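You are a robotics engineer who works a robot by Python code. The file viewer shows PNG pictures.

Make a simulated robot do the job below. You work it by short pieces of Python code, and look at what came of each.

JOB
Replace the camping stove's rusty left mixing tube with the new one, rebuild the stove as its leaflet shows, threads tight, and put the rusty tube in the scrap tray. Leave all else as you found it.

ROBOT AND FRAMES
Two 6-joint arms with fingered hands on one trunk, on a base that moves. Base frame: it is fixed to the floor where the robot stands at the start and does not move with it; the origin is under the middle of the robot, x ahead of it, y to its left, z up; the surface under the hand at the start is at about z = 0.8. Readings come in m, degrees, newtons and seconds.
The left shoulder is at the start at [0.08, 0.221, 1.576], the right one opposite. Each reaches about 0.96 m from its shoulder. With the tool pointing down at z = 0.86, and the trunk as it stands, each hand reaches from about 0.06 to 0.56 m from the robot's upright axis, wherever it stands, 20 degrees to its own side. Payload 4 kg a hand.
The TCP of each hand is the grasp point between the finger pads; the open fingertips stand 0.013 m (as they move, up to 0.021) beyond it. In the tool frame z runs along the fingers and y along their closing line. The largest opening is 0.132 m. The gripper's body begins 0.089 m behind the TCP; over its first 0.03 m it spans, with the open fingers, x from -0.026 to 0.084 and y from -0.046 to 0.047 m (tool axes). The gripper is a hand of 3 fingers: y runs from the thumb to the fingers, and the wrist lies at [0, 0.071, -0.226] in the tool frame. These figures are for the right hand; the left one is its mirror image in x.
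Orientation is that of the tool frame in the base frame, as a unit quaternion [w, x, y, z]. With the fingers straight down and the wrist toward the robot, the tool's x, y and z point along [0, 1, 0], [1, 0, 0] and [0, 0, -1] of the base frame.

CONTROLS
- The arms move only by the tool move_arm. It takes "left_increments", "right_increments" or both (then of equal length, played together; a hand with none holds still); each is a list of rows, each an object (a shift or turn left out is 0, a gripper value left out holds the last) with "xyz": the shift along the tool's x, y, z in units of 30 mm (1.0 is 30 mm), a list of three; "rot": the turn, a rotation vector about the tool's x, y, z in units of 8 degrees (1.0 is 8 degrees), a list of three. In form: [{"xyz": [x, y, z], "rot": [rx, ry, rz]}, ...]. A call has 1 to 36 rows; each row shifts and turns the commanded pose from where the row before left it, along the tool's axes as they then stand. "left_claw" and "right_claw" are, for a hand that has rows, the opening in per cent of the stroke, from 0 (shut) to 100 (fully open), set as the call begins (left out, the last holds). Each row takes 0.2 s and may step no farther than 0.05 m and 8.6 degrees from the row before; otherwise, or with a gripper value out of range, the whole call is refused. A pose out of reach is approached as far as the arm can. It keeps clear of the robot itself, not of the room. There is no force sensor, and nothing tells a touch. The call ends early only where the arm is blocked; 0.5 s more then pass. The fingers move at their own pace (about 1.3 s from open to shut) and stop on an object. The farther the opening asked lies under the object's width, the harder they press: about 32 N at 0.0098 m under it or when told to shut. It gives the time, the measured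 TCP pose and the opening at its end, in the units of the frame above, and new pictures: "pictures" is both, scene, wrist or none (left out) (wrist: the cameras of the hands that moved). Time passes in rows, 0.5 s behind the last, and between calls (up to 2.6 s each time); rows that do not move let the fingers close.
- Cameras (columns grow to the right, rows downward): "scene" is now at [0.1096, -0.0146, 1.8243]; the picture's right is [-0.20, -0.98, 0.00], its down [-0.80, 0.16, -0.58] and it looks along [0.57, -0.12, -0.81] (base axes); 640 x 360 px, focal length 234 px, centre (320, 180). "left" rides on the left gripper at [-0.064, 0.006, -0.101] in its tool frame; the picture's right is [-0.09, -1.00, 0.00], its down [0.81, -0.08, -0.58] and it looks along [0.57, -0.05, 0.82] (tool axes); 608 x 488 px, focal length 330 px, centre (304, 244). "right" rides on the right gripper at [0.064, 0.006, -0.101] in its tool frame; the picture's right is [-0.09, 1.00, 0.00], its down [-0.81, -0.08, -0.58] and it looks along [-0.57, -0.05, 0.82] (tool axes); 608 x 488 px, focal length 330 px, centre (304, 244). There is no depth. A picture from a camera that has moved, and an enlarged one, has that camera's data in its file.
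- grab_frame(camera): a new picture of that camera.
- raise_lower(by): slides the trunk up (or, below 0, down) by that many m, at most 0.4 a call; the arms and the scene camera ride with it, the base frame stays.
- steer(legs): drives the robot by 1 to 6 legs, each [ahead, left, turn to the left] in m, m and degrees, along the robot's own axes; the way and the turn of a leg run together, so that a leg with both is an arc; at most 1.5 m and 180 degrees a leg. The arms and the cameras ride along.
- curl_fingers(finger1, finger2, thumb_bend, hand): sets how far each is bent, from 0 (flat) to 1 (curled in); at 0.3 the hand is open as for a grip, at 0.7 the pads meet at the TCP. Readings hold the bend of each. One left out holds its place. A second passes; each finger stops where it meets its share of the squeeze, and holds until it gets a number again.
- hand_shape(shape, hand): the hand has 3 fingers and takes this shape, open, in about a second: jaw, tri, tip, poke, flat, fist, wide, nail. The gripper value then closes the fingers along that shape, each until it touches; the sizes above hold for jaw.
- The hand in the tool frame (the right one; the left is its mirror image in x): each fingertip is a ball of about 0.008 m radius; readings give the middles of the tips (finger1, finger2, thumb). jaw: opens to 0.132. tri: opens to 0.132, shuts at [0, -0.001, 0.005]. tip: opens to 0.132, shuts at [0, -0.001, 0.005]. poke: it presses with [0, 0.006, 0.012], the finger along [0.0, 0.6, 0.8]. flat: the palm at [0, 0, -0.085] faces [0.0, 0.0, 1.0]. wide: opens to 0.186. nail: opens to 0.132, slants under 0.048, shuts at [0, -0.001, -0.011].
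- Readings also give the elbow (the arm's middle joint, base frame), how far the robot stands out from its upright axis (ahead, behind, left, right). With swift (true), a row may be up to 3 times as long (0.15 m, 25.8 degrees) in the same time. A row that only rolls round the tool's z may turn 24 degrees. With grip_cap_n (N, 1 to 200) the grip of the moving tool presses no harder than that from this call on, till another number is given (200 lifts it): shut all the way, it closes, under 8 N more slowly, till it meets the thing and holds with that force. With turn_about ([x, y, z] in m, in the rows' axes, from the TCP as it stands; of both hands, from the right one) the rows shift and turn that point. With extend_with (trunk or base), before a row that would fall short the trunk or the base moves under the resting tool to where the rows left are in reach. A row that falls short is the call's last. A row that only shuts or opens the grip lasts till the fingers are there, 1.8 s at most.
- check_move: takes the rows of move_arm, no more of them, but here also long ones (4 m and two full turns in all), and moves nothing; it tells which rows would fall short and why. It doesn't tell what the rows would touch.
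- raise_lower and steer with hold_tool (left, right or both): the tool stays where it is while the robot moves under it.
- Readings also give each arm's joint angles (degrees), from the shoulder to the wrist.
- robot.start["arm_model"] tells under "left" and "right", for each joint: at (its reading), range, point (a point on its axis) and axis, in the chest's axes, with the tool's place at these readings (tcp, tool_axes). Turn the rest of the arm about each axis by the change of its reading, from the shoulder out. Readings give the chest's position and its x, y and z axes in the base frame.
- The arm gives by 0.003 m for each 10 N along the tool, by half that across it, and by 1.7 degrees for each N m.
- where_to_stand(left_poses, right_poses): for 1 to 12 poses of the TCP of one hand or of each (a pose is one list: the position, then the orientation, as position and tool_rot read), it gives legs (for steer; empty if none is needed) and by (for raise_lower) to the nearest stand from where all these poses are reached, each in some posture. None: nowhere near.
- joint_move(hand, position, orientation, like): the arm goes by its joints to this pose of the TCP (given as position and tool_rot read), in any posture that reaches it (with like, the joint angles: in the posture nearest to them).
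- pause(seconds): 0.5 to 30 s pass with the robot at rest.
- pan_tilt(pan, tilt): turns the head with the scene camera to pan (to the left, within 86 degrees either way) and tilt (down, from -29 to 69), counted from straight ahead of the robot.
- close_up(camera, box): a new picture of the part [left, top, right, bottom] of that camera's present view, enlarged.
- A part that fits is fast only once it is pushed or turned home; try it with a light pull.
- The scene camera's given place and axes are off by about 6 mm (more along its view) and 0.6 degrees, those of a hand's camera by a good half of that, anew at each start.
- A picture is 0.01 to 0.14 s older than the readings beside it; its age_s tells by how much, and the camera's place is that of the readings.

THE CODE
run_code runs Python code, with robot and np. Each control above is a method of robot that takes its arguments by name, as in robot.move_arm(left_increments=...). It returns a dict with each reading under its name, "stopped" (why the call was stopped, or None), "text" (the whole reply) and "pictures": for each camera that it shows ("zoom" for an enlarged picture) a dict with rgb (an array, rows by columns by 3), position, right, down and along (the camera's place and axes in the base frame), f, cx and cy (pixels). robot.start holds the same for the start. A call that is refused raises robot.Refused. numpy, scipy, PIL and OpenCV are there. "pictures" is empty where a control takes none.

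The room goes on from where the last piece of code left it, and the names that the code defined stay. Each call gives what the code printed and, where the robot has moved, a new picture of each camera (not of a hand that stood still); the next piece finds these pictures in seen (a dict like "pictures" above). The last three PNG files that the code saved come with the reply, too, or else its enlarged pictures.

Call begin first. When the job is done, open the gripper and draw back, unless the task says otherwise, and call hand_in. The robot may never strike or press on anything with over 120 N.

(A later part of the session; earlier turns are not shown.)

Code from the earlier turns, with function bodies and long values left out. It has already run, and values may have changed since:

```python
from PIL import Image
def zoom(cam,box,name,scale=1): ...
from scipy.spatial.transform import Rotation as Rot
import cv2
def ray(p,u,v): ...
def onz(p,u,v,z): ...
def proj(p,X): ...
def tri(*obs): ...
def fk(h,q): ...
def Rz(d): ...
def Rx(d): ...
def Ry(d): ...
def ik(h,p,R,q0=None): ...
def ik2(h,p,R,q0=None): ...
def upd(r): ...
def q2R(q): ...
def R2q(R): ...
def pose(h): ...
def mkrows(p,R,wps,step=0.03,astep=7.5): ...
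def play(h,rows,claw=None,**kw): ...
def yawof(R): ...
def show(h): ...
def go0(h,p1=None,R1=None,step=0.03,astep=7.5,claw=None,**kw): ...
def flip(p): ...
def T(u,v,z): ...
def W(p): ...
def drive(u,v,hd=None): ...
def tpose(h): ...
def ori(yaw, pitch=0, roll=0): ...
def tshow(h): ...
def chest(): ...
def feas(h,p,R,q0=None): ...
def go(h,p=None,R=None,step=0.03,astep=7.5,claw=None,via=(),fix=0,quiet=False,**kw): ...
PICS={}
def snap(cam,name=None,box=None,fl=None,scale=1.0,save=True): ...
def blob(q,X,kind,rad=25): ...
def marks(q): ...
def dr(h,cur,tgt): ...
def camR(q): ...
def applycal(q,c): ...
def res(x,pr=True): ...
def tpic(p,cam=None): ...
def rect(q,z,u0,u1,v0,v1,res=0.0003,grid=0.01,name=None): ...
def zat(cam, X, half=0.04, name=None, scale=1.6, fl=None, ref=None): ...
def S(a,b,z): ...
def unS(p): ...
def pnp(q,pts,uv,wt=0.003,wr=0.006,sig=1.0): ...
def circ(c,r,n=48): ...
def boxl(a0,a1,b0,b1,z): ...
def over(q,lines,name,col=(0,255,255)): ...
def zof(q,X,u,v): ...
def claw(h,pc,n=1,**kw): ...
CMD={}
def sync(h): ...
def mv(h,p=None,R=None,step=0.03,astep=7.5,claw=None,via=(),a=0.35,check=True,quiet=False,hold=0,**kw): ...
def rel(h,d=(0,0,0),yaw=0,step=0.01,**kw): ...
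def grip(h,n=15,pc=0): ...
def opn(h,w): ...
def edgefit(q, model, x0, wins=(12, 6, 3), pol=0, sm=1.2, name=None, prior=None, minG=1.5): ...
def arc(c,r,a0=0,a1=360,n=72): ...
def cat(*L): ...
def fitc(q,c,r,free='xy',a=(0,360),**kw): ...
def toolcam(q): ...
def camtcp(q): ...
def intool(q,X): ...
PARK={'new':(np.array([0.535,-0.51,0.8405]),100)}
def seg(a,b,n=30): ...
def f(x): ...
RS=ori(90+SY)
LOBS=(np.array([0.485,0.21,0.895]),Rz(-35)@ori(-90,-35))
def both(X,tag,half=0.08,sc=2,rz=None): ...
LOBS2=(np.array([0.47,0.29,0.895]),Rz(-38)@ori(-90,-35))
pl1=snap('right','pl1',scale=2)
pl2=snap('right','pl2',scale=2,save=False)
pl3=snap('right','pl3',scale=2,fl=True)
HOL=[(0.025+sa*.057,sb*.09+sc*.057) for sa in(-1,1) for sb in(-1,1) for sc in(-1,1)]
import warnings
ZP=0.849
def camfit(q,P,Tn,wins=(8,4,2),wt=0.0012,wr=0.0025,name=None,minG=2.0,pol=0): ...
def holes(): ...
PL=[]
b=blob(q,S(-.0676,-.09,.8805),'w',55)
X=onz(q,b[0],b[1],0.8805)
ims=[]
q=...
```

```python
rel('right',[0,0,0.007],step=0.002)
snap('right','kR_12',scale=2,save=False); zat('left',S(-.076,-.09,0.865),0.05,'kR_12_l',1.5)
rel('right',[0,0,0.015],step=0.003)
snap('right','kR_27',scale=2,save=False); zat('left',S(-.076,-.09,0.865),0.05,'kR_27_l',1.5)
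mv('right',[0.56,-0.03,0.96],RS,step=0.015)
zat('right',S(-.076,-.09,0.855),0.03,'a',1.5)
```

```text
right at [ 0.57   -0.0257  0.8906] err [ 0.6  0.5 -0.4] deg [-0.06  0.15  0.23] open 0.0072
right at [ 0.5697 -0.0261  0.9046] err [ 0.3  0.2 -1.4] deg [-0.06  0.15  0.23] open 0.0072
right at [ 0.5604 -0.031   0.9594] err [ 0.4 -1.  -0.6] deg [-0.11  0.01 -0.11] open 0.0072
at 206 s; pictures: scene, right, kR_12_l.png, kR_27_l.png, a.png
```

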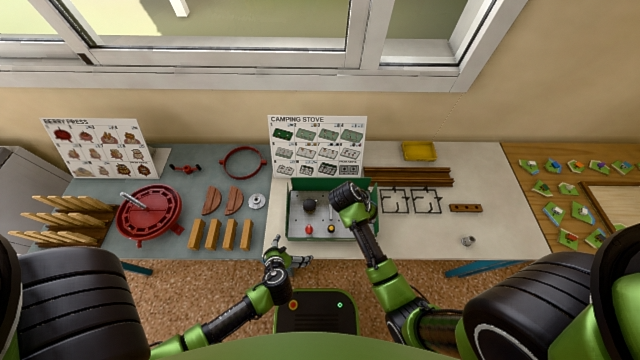

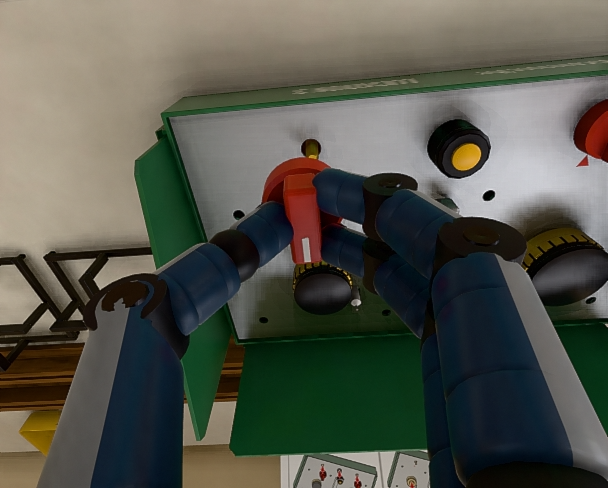

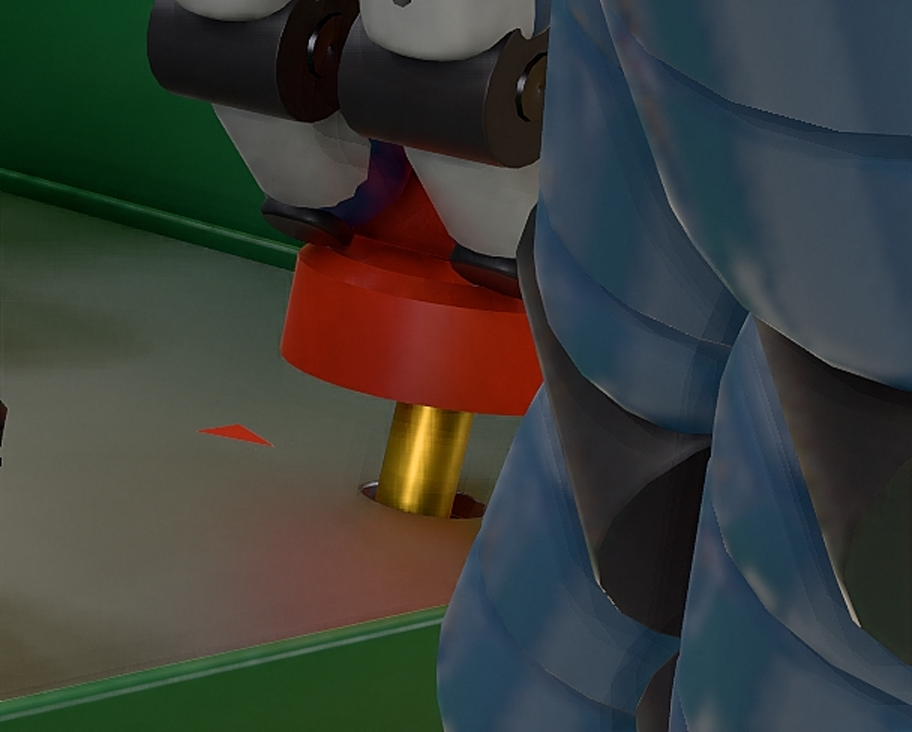

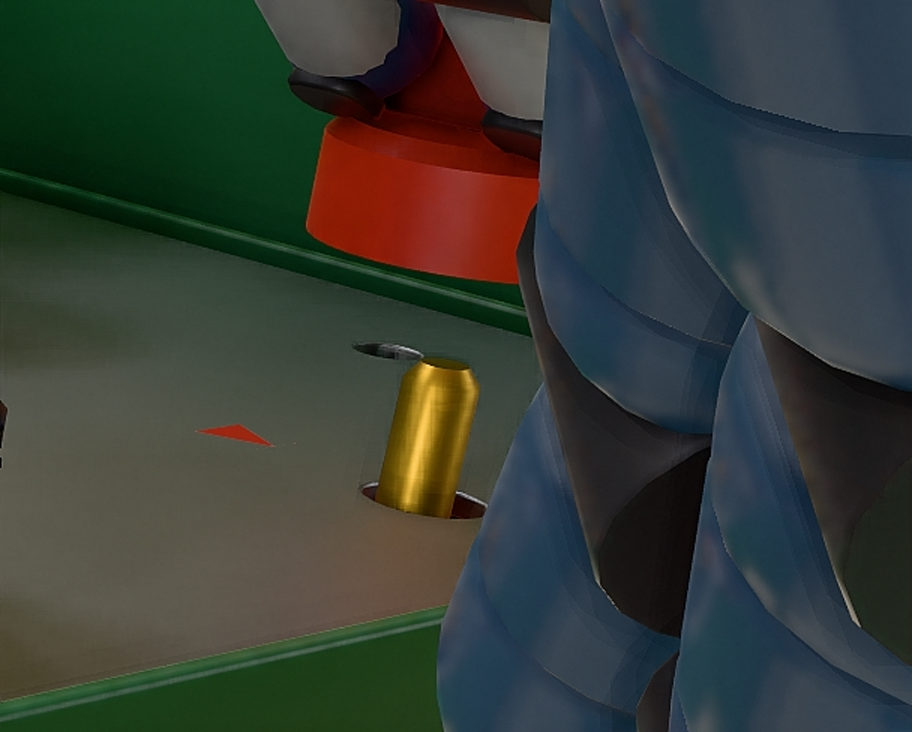

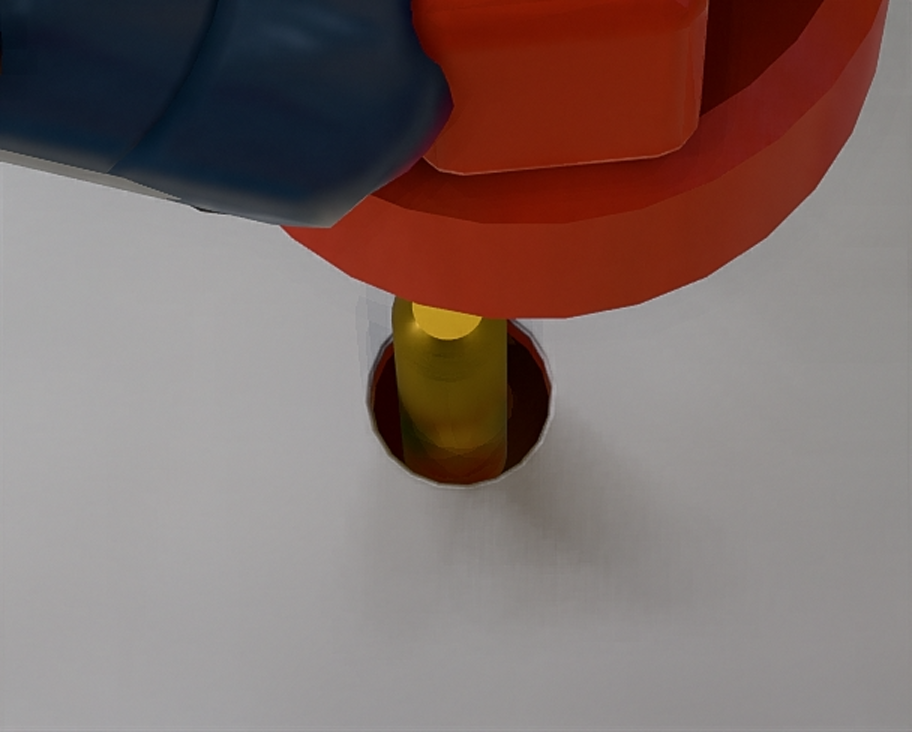

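```python
mv('right',[0.56,-0.03,1.03],ori(105,-15),step=0.02)
p,R=tpose('right'); zat('left',p+R@[0,0,0.025],0.04,'a',1.5)
mv('right',[0.53,-0.21,0.86],ori(90),via=[([0.54,-0.21,1.0],ori(95))],step=0.025)
mv('right',[0.53,-0.21,0.840],ori(90),step=0.01)
rel('right',[0,0,-0.0095],step=0.002)
snap('right','kR_down',scale=1.5)
PARK['kR']=(CMD['right'][0].copy(),90)
opn('right',0.03)
snap('right','kR_rel',scale=1.5)
rel('right',[0,0,0.04],step=0.01)
```

```text
right at [ 0.5606 -0.0309  1.0293] err [ 0.6 -0.9 -0.7] deg [ 0.09  0.05 -0.26] open 0.0072
right at [ 0.5286 -0.2103  0.8601] err [-1.4 -0.3  0.1] deg [-0.08  0.35  0.13] open 0.0072
right at [ 0.5311 -0.2083  0.8397] err [ 1.1  1.7 -0.3] deg [-0.2   0.36  0.13] open 0.0072
right at [ 0.5326 -0.209   0.8303] err [ 2.2  0.4 -0.1] deg [-0.13  0.24  0.08] open 0.0072
right open 0.0292
right at [ 0.531  -0.2088  0.8707] err [0.6 0.6 0.3] deg [-0.01  0.23  0.08] open 0.0294
at 217 s; pictures: scene, right, a.png, kR_down.png, kR_rel.png
```

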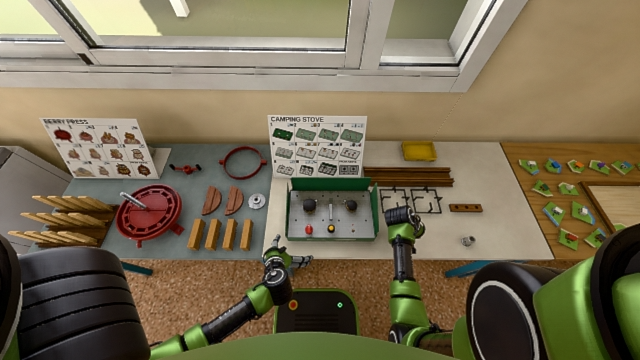

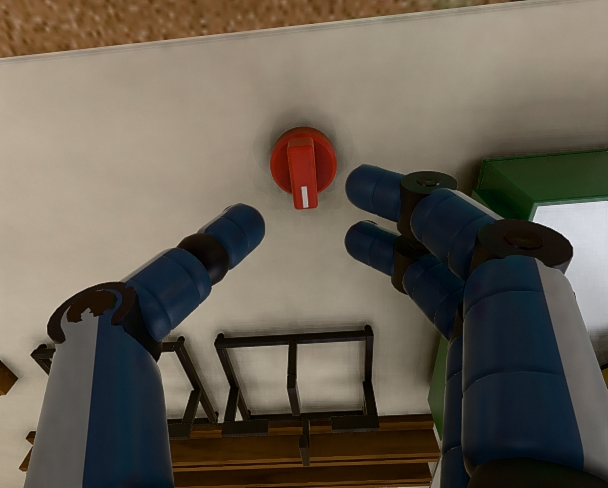

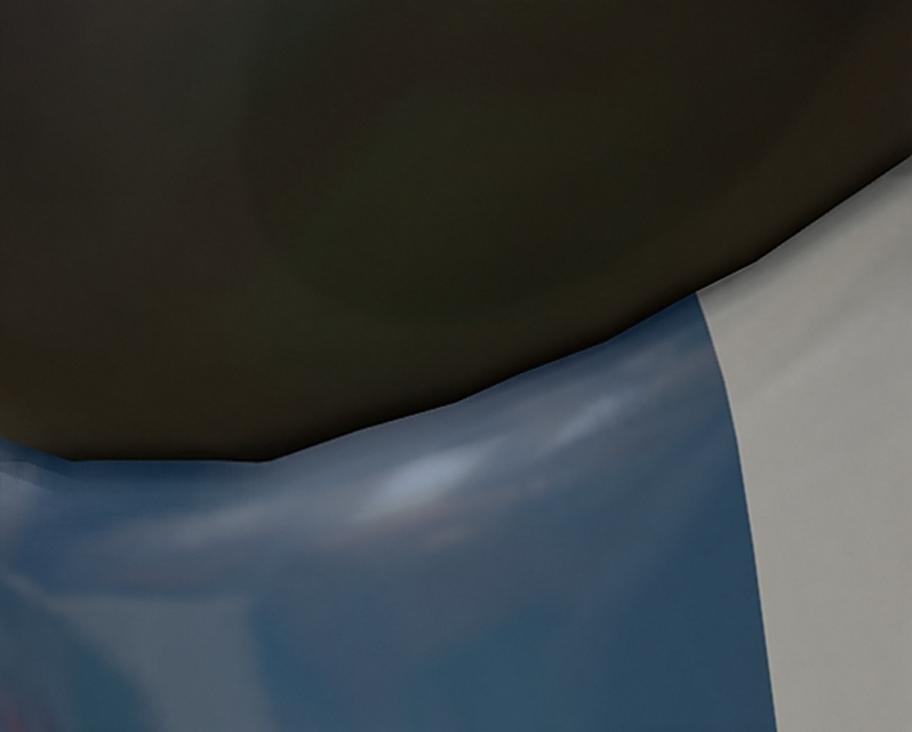

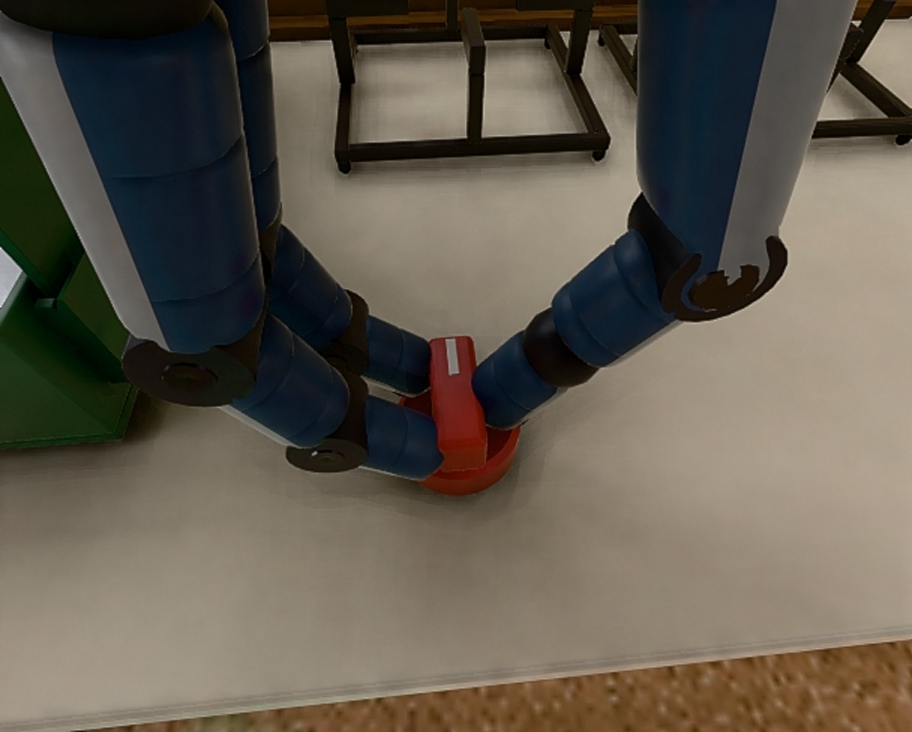

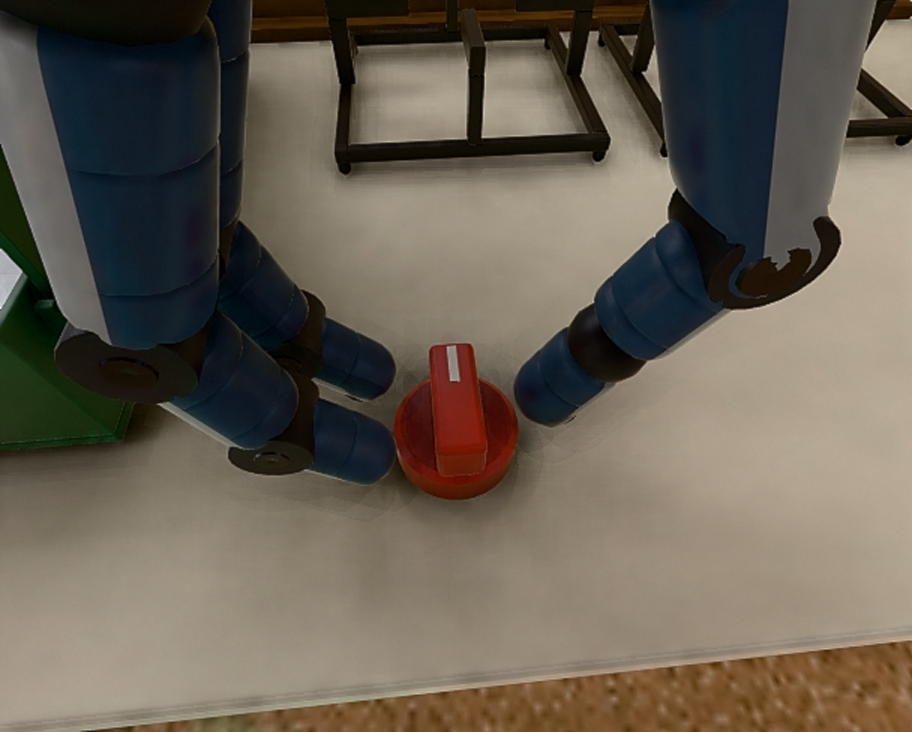

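```python
mv('right',[0.55,-0.20,0.97],ori(100))
mv('left',*LOBS2)
mv('right',S(-.076,.09,0.895),RS,via=[([0.56,-0.02,0.96],ori(105)),(S(-.076,.09,0.925),ori(100))],step=0.025)
q=snap('right',scale=2); b=blob(q,S(-.0676,.09,.8805),'w',45); X=onz(q,b[0],b[1],0.8805); t=intool(q,X); print(unS(X),t)
d=CMD['right'][1]@(t-np.array([-0.009,0.0005,0])); d[2]=0; print(d)
rel('right',d+[0,0,0.879-CMD['right'][0][2]],step=0.006)
q=snap('right','kL_open',scale=2,save=False); b=blob(q,S(-.0676,.09,.8805),'w',55); X=onz(q,b[0],b[1],0.8805); print(unS(X),intool(q,X))
grip('right',30)
snap('right','kL_grip',scale=2); zat('left',S(-.076,.09,0.865),0.04,'kL_grip_l',1.5,)
rel('right',[0,0,0.006],step=0.001)
zat('left',S(-.076,.09,0.865),0.04,'kL_6_l',1.5)
```

```text
right at [ 0.5499 -0.2006  0.9697] err [-0.1 -0.6 -0.3] deg [-0.12 -0.23  0.08] open 0.0294
left at [0.4697 0.29   0.8941] err [-0.3  0.  -0.9] deg [-0.18  0.24  0.19] open 0.1321
right at [0.5674 0.1549 0.8954] err [-1.   1.   0.4] deg [ 0.1  -0.12  0.12] open 0.0294
[-0.0665  0.0911  0.8805] [-0.0089 -0.0001  0.014 ]
[-0.0001 -0.0006  0.    ]
right at [0.569  0.1547 0.8781] err [ 1.   1.1 -0.9] deg [ 0.07 -0.08  0.08] open 0.0294
[-0.0661  0.0915  0.8805] [-0.0087  0.0003 -0.0015]
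right grip open 0.0067 [0.67, 0.68, 0.67] [[0.0118, 0.0117, 0.0063], [-0.0122, 0.0108, 0.0056], [0.0, -0.0145, 0.0043]]
right at [0.5688 0.155  0.8861] err [0.9 1.4 1.1] deg [ 0.07 -0.08  0.08] open 0.0059
at 229 s; pictures: scene, right, left, kL_grip.png, kL_grip_l.png, kL_6_l.png
```

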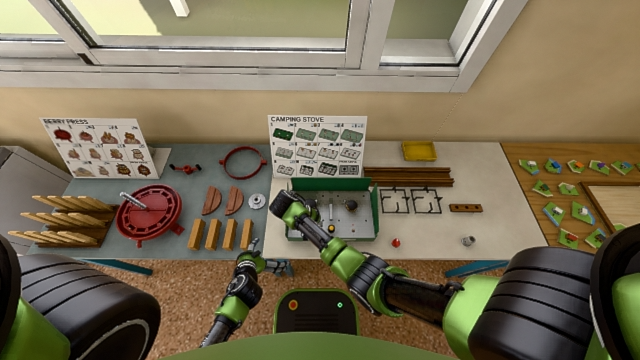

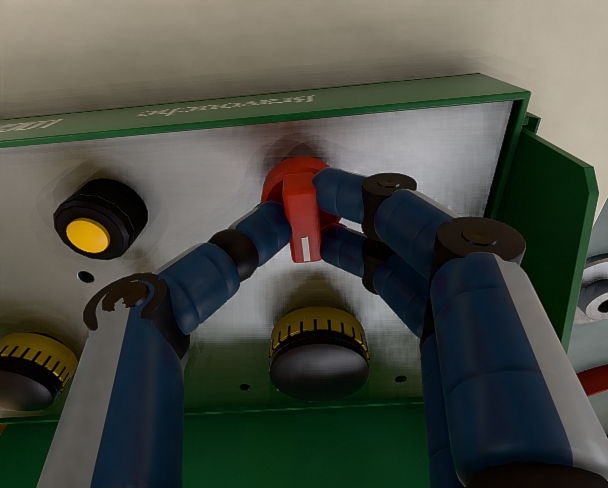

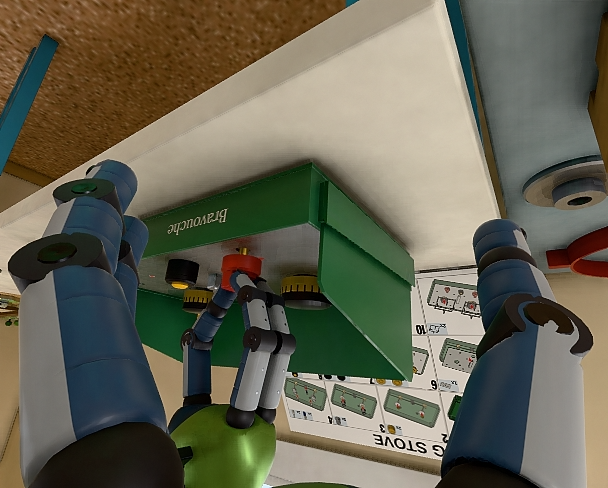

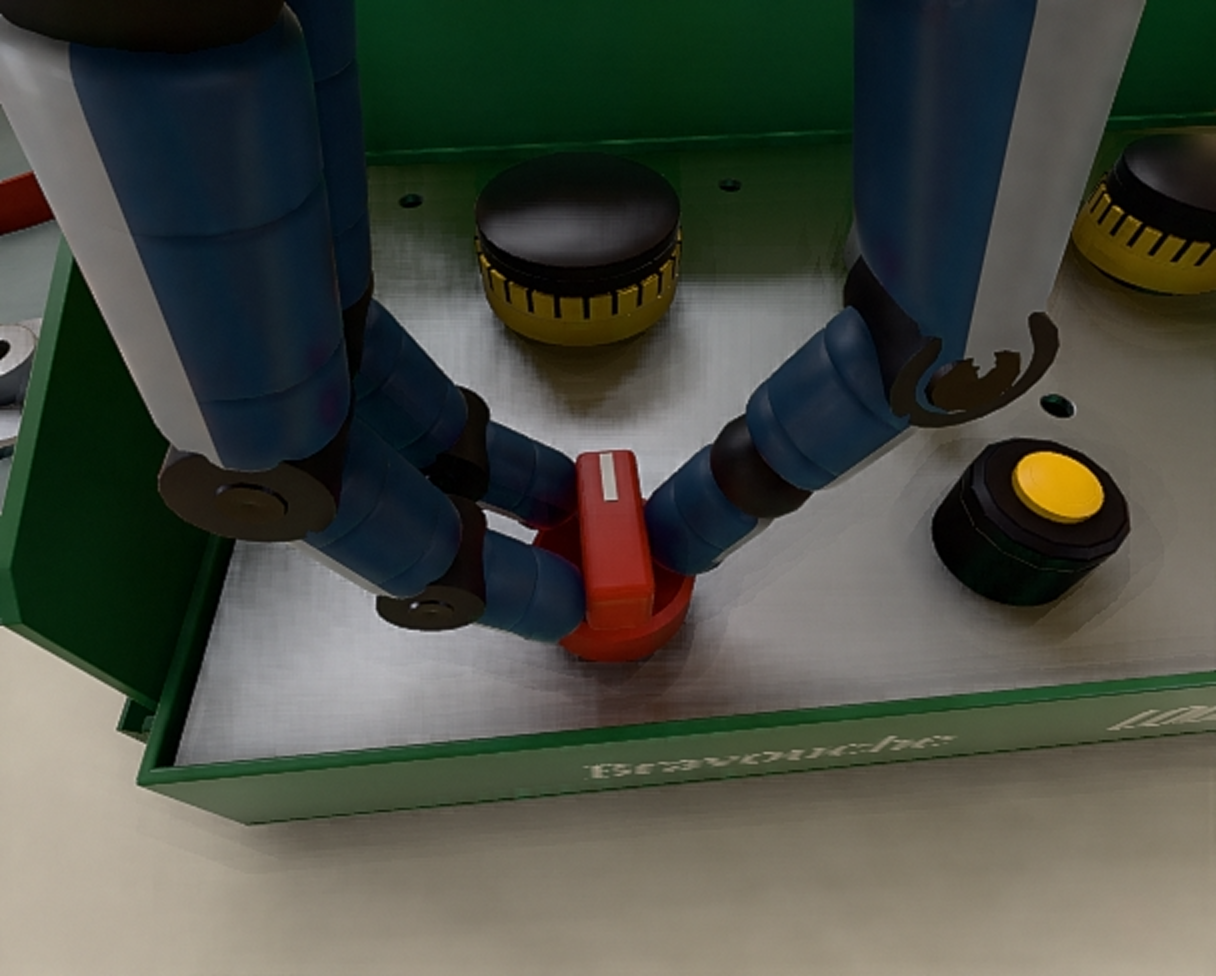

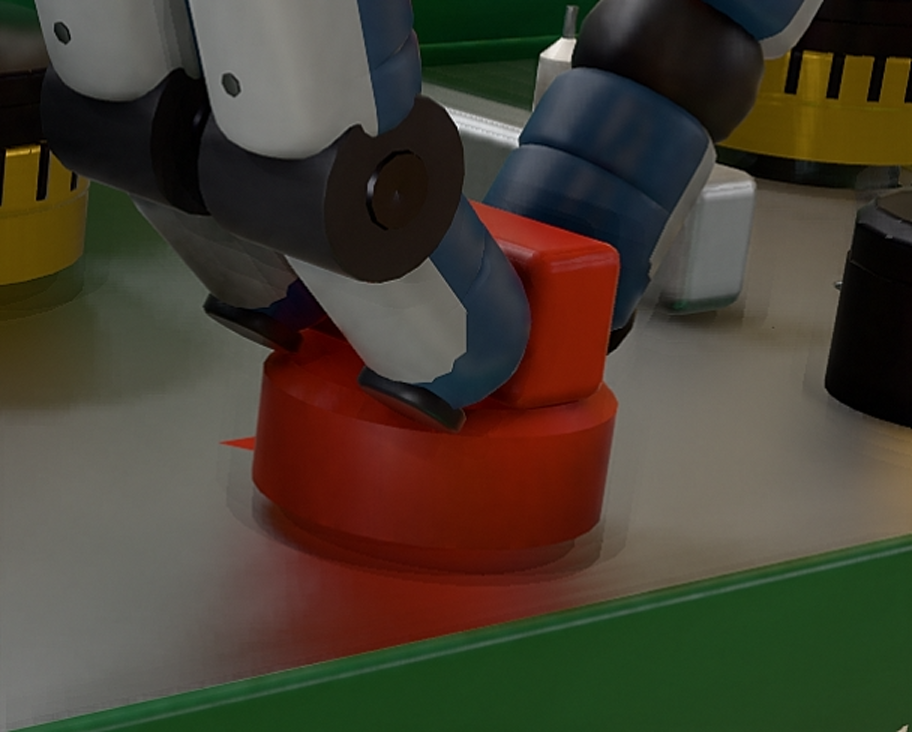

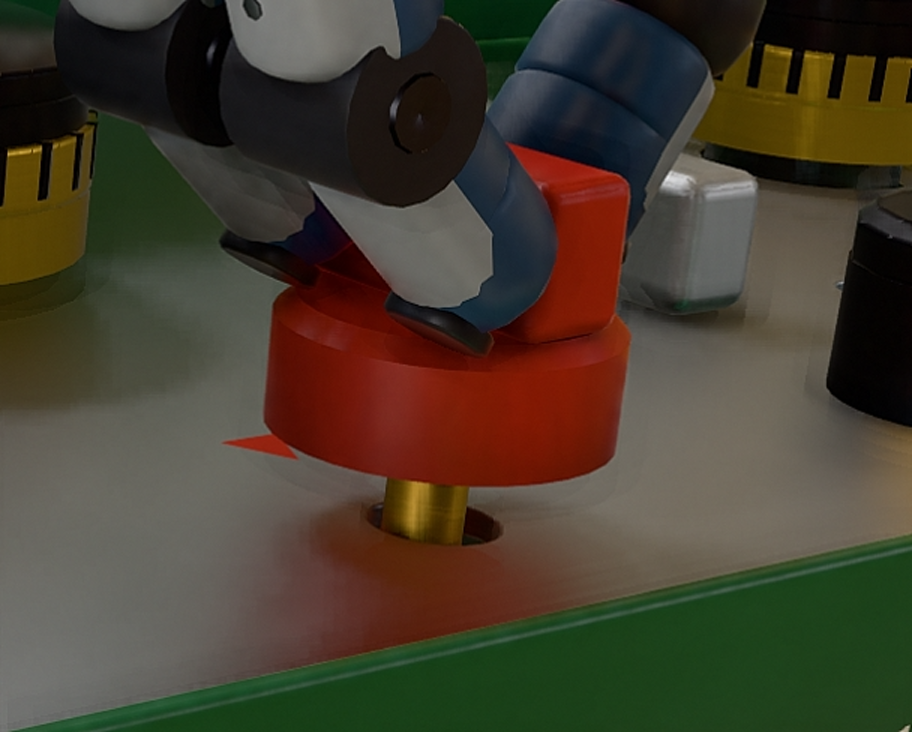

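```python
rel('right',[0,0,0.019],step=0.003)
snap('right','kL_25',scale=2,save=False); zat('left',S(-.076,.09,0.868),0.04,'kL_25_l',1.5)
mv('right',[0.53,-0.28,0.86],ori(90),via=[([0.565,0.13,0.925],ori(100)),([0.555,-0.02,0.975],ori(105)),([0.54,-0.2,0.975],ori(95)),([0.53,-0.28,0.92],ori(90))],step=0.025)
mv('right',[0.53,-0.28,0.840],ori(90),step=0.01)
rel('right',[0,0,0.828-CMD['right'][0][2]],step=0.002)
snap('right','kL_down',scale=1.5,save=False)
PARK['kL']=(CMD['right'][0].copy(),90)
opn('right',0.03)
snap('right','kL_rel',scale=1.5,save=False)
Image.fromarray(np.hstack([PICS[k]['rgb'][280:560,300:620] for k in('kL_down','kL_rel')])).save('a.png')
rel('right',[0,0,0.04],step=0.01)
mv('right',S(-.073,0,0.90),ori(90),via=[([0.54,-0.2,0.97],ori(95)),([0.56,0.0,0.96],ori(100))],claw=42)
snap('right','b',scale=2)
print([(y,feas('right',S(-.073,0,.866),ori(y))) for y in range(-150,211,30)])
```

```text
right at [0.5678 0.1543 0.9042] err [-0.2  0.7  0.2] deg [ 0.07 -0.08  0.08] open 0.0062
right at [ 0.53   -0.281   0.8595] err [ 0.  -1.  -0.5] deg [ 0.11 -0.01  0.01] open 0.0063
right at [ 0.5293 -0.2794  0.8398] err [-0.7  0.6 -0.2] deg [ 0.23 -0.02  0.01] open 0.0063
right at [ 0.5301 -0.2793  0.8283] err [0.4 0.5 0.3] deg [ 0.02 -0.12  0.01] open 0.0067
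right open 0.0285
right at [ 0.5309 -0.2797  0.8687] err [1.1 0.1 0.7] deg [ 0.02 -0.12  0.01] open 0.0287
right at [0.5742 0.0647 0.9026] err [2.3 0.9 2.6] deg [-0.45  0.15 -0.1 ] open 0.0545
[(-150, (array([-25., -12.,  95.,   6., -43., 172.]), 0.19)), (-120, (array([-19., -10.,  93.,  31., -55., 127.]), 0.0)), (-90, (array([-15.,  -5.,  89.,  40., -75.,  98.]), 0.0)), (-60, (array([-15.,   0.,  83.,  39., -94.,  74.]), 0.0)), (-30, (array([ -18.,    5.,   77.,   30., -109.,   51.]), 0.0)), (0, (array([ -22.,    8.,   72.,   16., -115.,   25.]), 1.16)), (30, (array([ -27.,    8.,   71.,   -2., -115.,   -4.]), 2.22)), (60, (array([ -31.,    8.,   73.,  -20., -115.,  -32.]), 0.51)), (90, (array([ -35.,    4.,   78.,  -33., -105.,  -57.]), 0.0)), (120, (array([-37.,  -1.,  84., -40., -89., -80.]), 0.0)), (150, (array([ -36.,   -7.,   90.,  -39.,  -70., -104.]), 0.0)), (180, (array([ -32.,  -11.,   94.,  -26.,  -51., -137.]), 0.0)), (210, (array([-25., -12.,  95.,   6., -43., 172.]), 0.19))]
at 245 s; pictures: scene, right, kL_25_l.png, a.png, b.png
```

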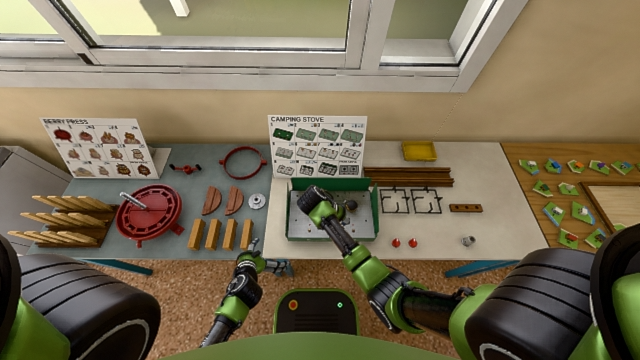

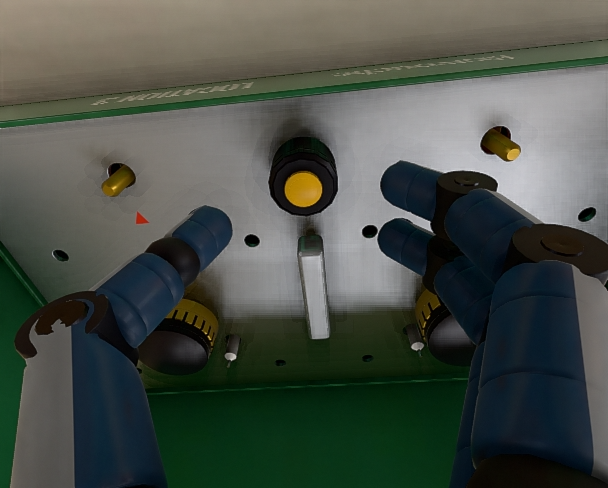

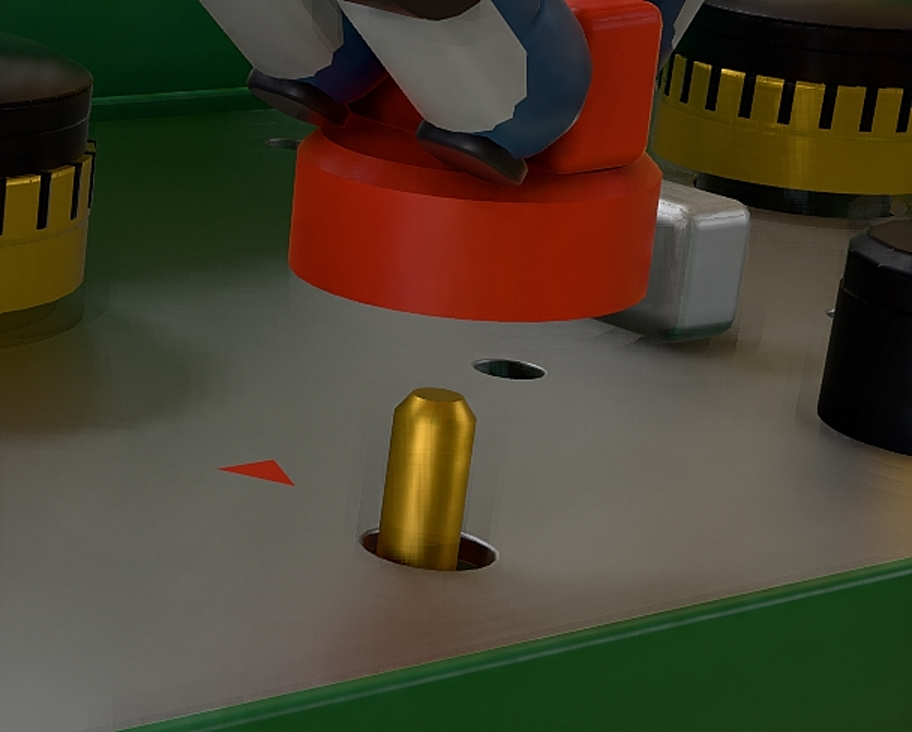

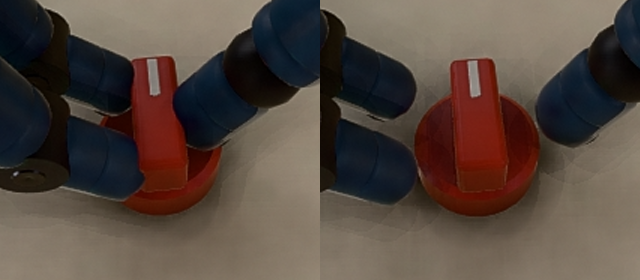

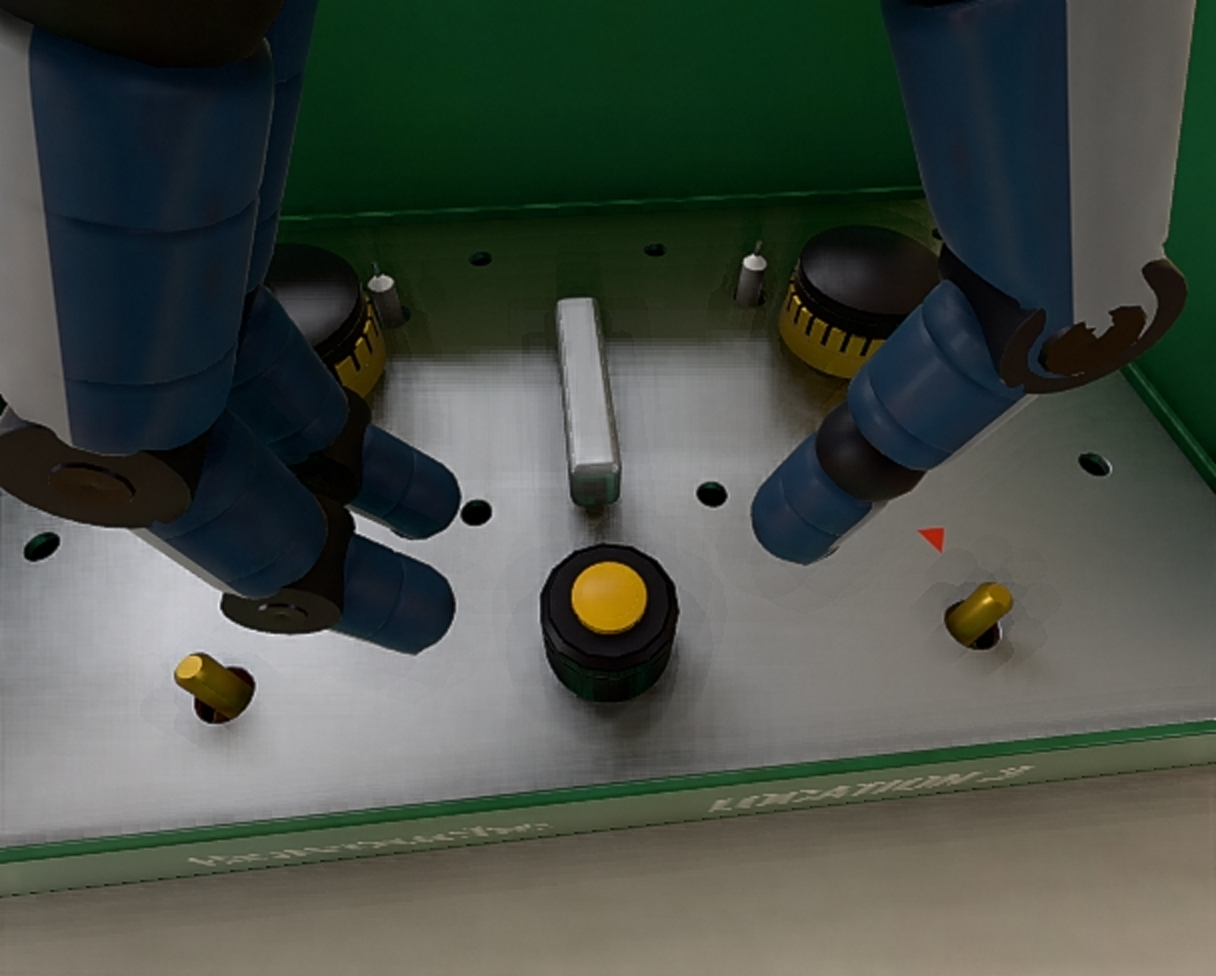

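```python
mv('left',*LOBS)
q=snap('right',scale=2); o,x,e=camfit(q,*holes()); print('cam fix',x[:3]*1000,np.degrees(x[3:]),e)
def mfit(qs,c,r,arcs=None,wins=(10,5,3),free='xyzr'):
    # one circle seen in several pictures: alternate single fits, then triangulate
    return [fitc(q,c,r,'xyr',wins=wins) for q in qs]
for z in (0.872,0.873):
    print(z,[ (np.round(unS(c[:3])*1000,1).tolist(),round(c[3]*1000,2),e) for c,e in mfit([o,PL[0],PL[1],PL[2]],S(-.073,0,z),0.0085)])
for sb in(-1,1):
    for z in (0.866,0.868):
        c,e=fitc(o,S(-.075,sb*.09,z),0.0025,'xyr',wins=(10,5,3)); print('stem',z,unS(c[:3]),c[3],e)
    c,e=fitc(o,S(-.075,sb*.09,ZP),0.006,'xyr',wins=(8,4,3)); print('stem hole',unS(c[:3]),c[3],e)
IG0=zat('left',S(-.073,0,0.862),0.035,'ig0',1.5)
```

```text
left at [0.4849 0.2105 0.8937] err [-0.1  0.5 -1.3] deg [ 0.26 -0.12  0.08] open 0.1321
cam fix [ 2.0468 -0.2594 -0.0018] [-0.0525  0.2204  0.0401] (0.42, 0.81)
0.872 [([-71.6, 0.5, 872.0], np.float64(8.16), (0.18, 0.97)), ([-72.0, 1.1, 872.0], np.float64(8.18), (0.16, 1.0)), ([-72.0, 0.5, 872.0], np.float64(8.17), (0.14, 1.0)), ([-72.4, 1.1, 872.0], np.float64(8.21), (0.14, 1.0))]
0.873 [([-72.0, 0.5, 873.0], np.float64(8.09), (0.21, 0.96)), ([-72.2, 0.6, 873.0], np.float64(8.14), (0.16, 1.0)), ([-72.1, 0.6, 873.0], np.float64(8.13), (0.14, 1.0)), ([-72.1, 0.5, 873.0], np.float64(8.18), (0.13, 1.0))]
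stem 0.866 [-0.0768 -0.0885  0.866 ] 0.0024889440661451873 (0.32, 0.93)
stem 0.868 [-0.0761 -0.0889  0.868 ] 3.279997470511678e-05 (0.28, 0.82)
stem hole [-0.0771 -0.0899  0.849 ] 0.006485320432174949 (0.24, 0.79)
stem 0.866 [-0.0767  0.0897  0.866 ] 0.0025152510497445206 (0.2, 0.83)
stem 0.868 [-0.0775  0.0885  0.868 ] 0.002478345241444789 (0.22, 0.83)
stem hole [-0.0769  0.09    0.849 ] 0.0065951450392288296 (0.29, 0.85)
at 246 s; pictures: scene, left, ig0.png
```

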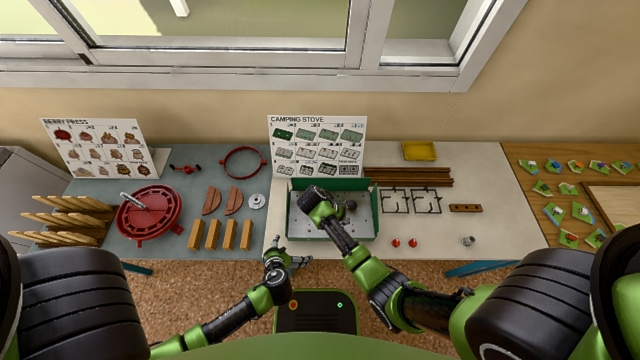

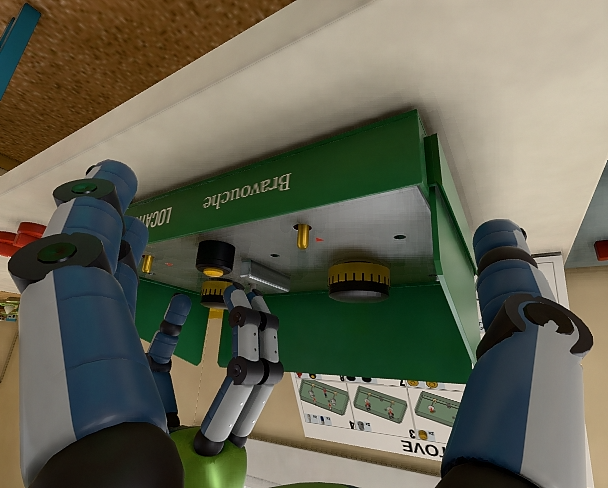

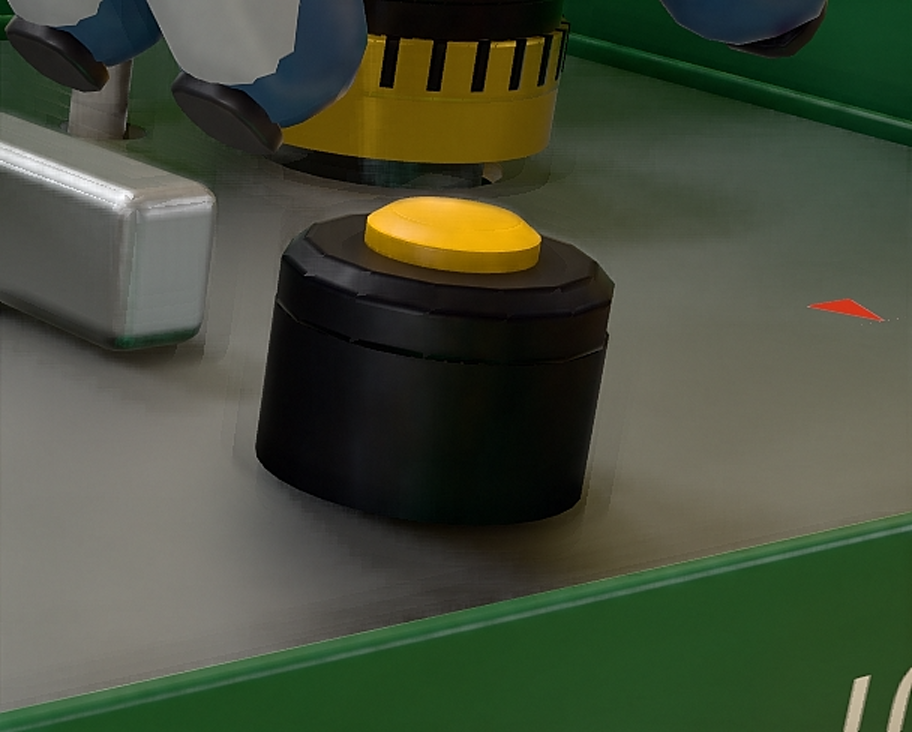

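```python
IG=S(-.0721,.0005,0)
def locate(h='right',model=None,setcmd=True,name=None,wins=(10,5,2)):
    q=snap(h,scale=2); o,x,e=camfit(q,*(model or holes()),wins=wins,name=name); p,R=camtcp(o)
    print('true-cmd mm',np.round((p-CMD[h][0])*1000,1),'deg',np.round(np.degrees(Rot.from_matrix(R@CMD[h][1].T).as_rotvec()),2),'fix',np.round(x[:3]*1000,1),e)
    if setcmd: CMD[h]=(p,CMD[h][1])
    return o
mv('right',IG+[0,0,0.885],ori(75),claw=36)
o=locate()
mv('right',IG+[0,0,0.866],ori(75),step=0.006,a=0)
o=locate(setcmd=False)
grip('right',32)
a=zat('right',IG+[0,0,.868],0.035,'ig_a',1.2)
rel('right',yaw=11,astep=4)
b=zat('right',IG+[0,0,.868],0.035,'ig_b',1.2)
zat('left',S(-.073,0,0.862),0.035,'ig1',1.5)
```

```text
right at [0.5749 0.0644 0.8848] err [ 2.1  0.1 -0.2] deg [ 0.16  0.2  -0.24] open 0.0473
true-cmd mm [-0.  -0.9 -2. ] deg [ 0.28 -0.48  0.17] fix [1.4 1.7 3.1] (0.38, 0.52)
right at [0.5729 0.0655 0.8666] err [0.2 1.1 0.6] deg [-0.14 -0.09 -0.13] open 0.0476
true-cmd mm [-1.7  1.1  0.5] deg [ 0.06 -0.21 -0.06] fix [ 1.  -0.7 -1.5] (0.48, 0.42)
right grip open 0.0227 [0.67, 0.66, 0.61] [[0.0119, 0.0148, 0.0052], [-0.0118, 0.016, 0.0048], [0.0001, -0.0216, 0.0034]]
right at [0.5716 0.0652 0.8657] err [-1.2  0.9 -0.3] deg [ 0.36  0.07 -0.01] open 0.0227
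at 253 s; pictures: scene, right, ig_a.png, ig_b.png, ig1.png
```

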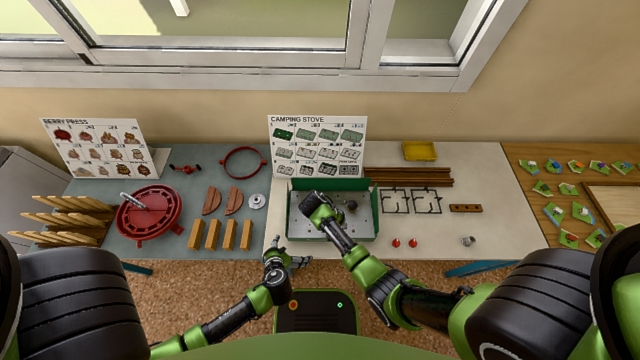

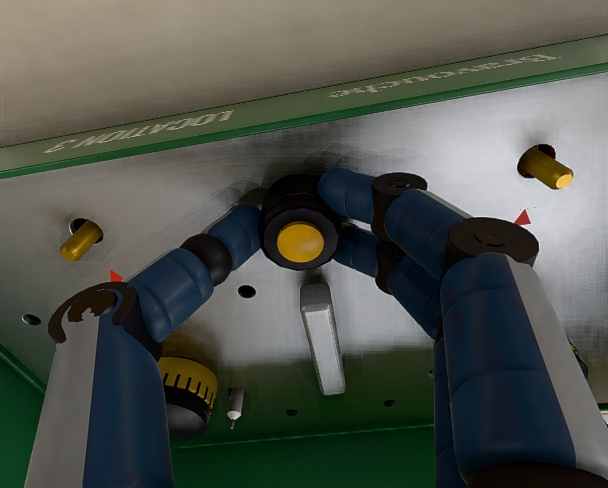

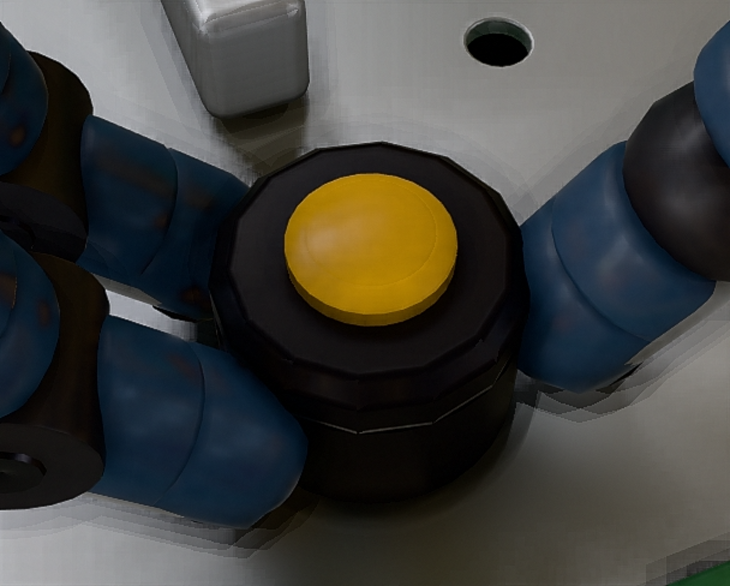

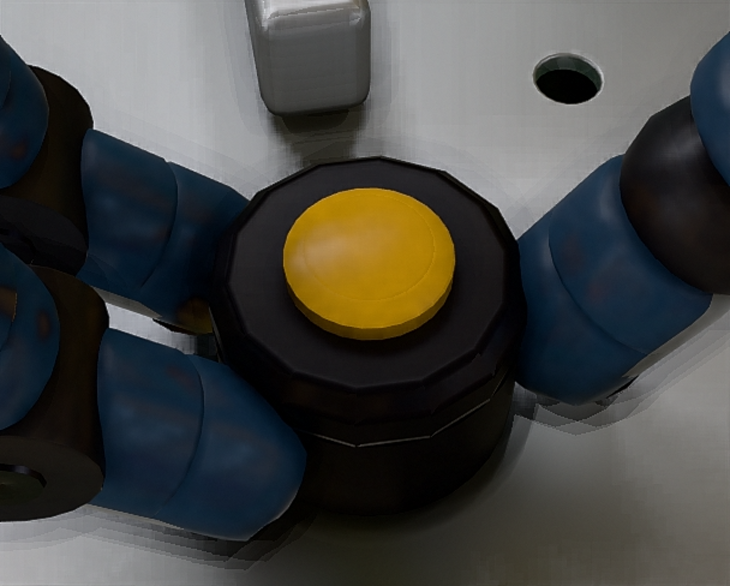

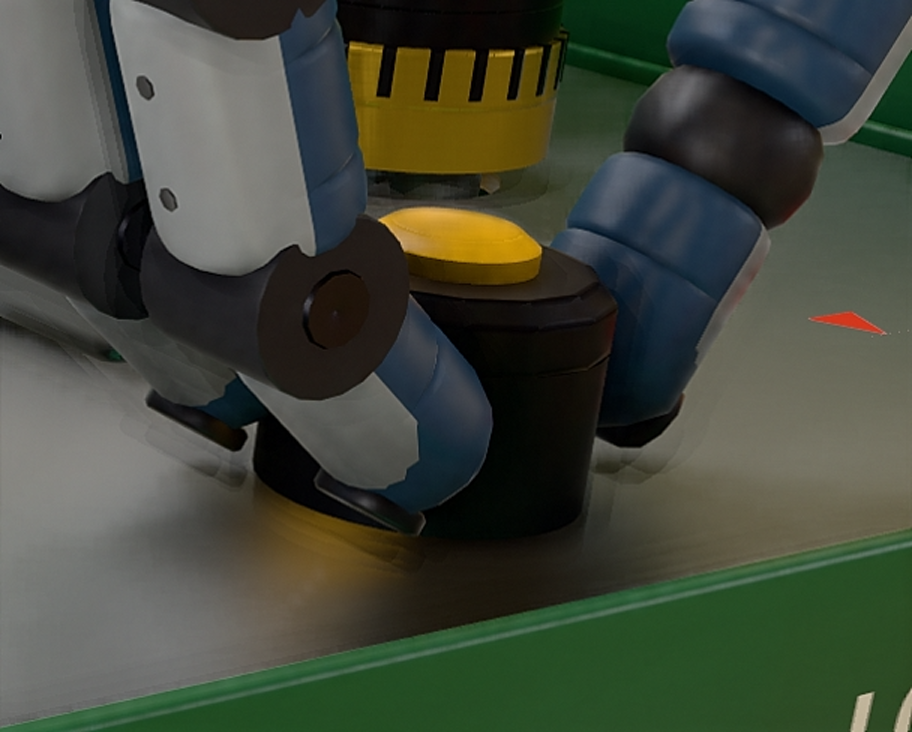

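```python
ql=tpic(robot.grab_frame(camera='left')['pictures']['left'],'left'); LREF=ql
def lview(X,half=0.035,name=None,scale=1.5): return zat('left',X,half,name,scale,ref=LREF)
def yrise(q):
    a=q['rgb'].astype(float); r,g,b=a[...,0],a[...,1],a[...,2]
    m=((r>140)&(g>90)&(b<g*0.75)&(r>g*1.15)).astype(np.uint8); n,l,st,c=cv2.connectedComponentsWithStats(m); i=1+np.argmax(st[1:,4]); 
    t=((r>150)&(r>2.2*g)).astype(np.uint8); n2,l2,st2,c2=cv2.connectedComponentsWithStats(t); j=1+np.argmax(st2[1:,4])
    d=(S(-.072,0,.872)-q['position'])@q['along']; x,y,w,h,A=st[i]
    return np.round(np.array([x+w-c2[j][0],-(y+h-c2[j][1]),-(y-c2[j][1])])*d/q['f']*1000,2)
print('start',yrise(PICS['ig0']))
TURN=11
rel('right',[0,0,0.0003],yaw=74,astep=6); TURN+=74
q=lview(S(-.073,0,0.862),name='a'); print(TURN,yrise(q))
zat('right',IG+[0,0,.868],0.035,'b',1.2)
opn('right',0.040)
rel('right',yaw=-85,astep=7.5)
q=lview(S(-.073,0,0.862),name='c'); print(TURN,yrise(q))
```

```text
start [-28.64   4.6   10.43]
right at [0.5722 0.0632 0.8666] err [-0.6 -1.2  0.3] deg [-0.06  0.1   0.14] open 0.0224
Traceback (most recent call last):
  File "code48", line 13, in <module>
    q=lview(S(-.073,0,0.862),name='a'); print(TURN,yrise(q))
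                                                   ~~~~~^^^
  File "code48", line 7, in yrise
    t=((r>150)&(r>2.2*g)).astype(np.uint8); n2,l2,st2,c2=cv2.connectedComponentsWithStats(t); j=1+np.argmax(st2[1:,4])
                                                                                                  ~~~~~~~~~^^^^^^^^^^^
ValueError: attempt to get argmax of an empty sequence
at 256 s; pictures: scene, right, a.png
```

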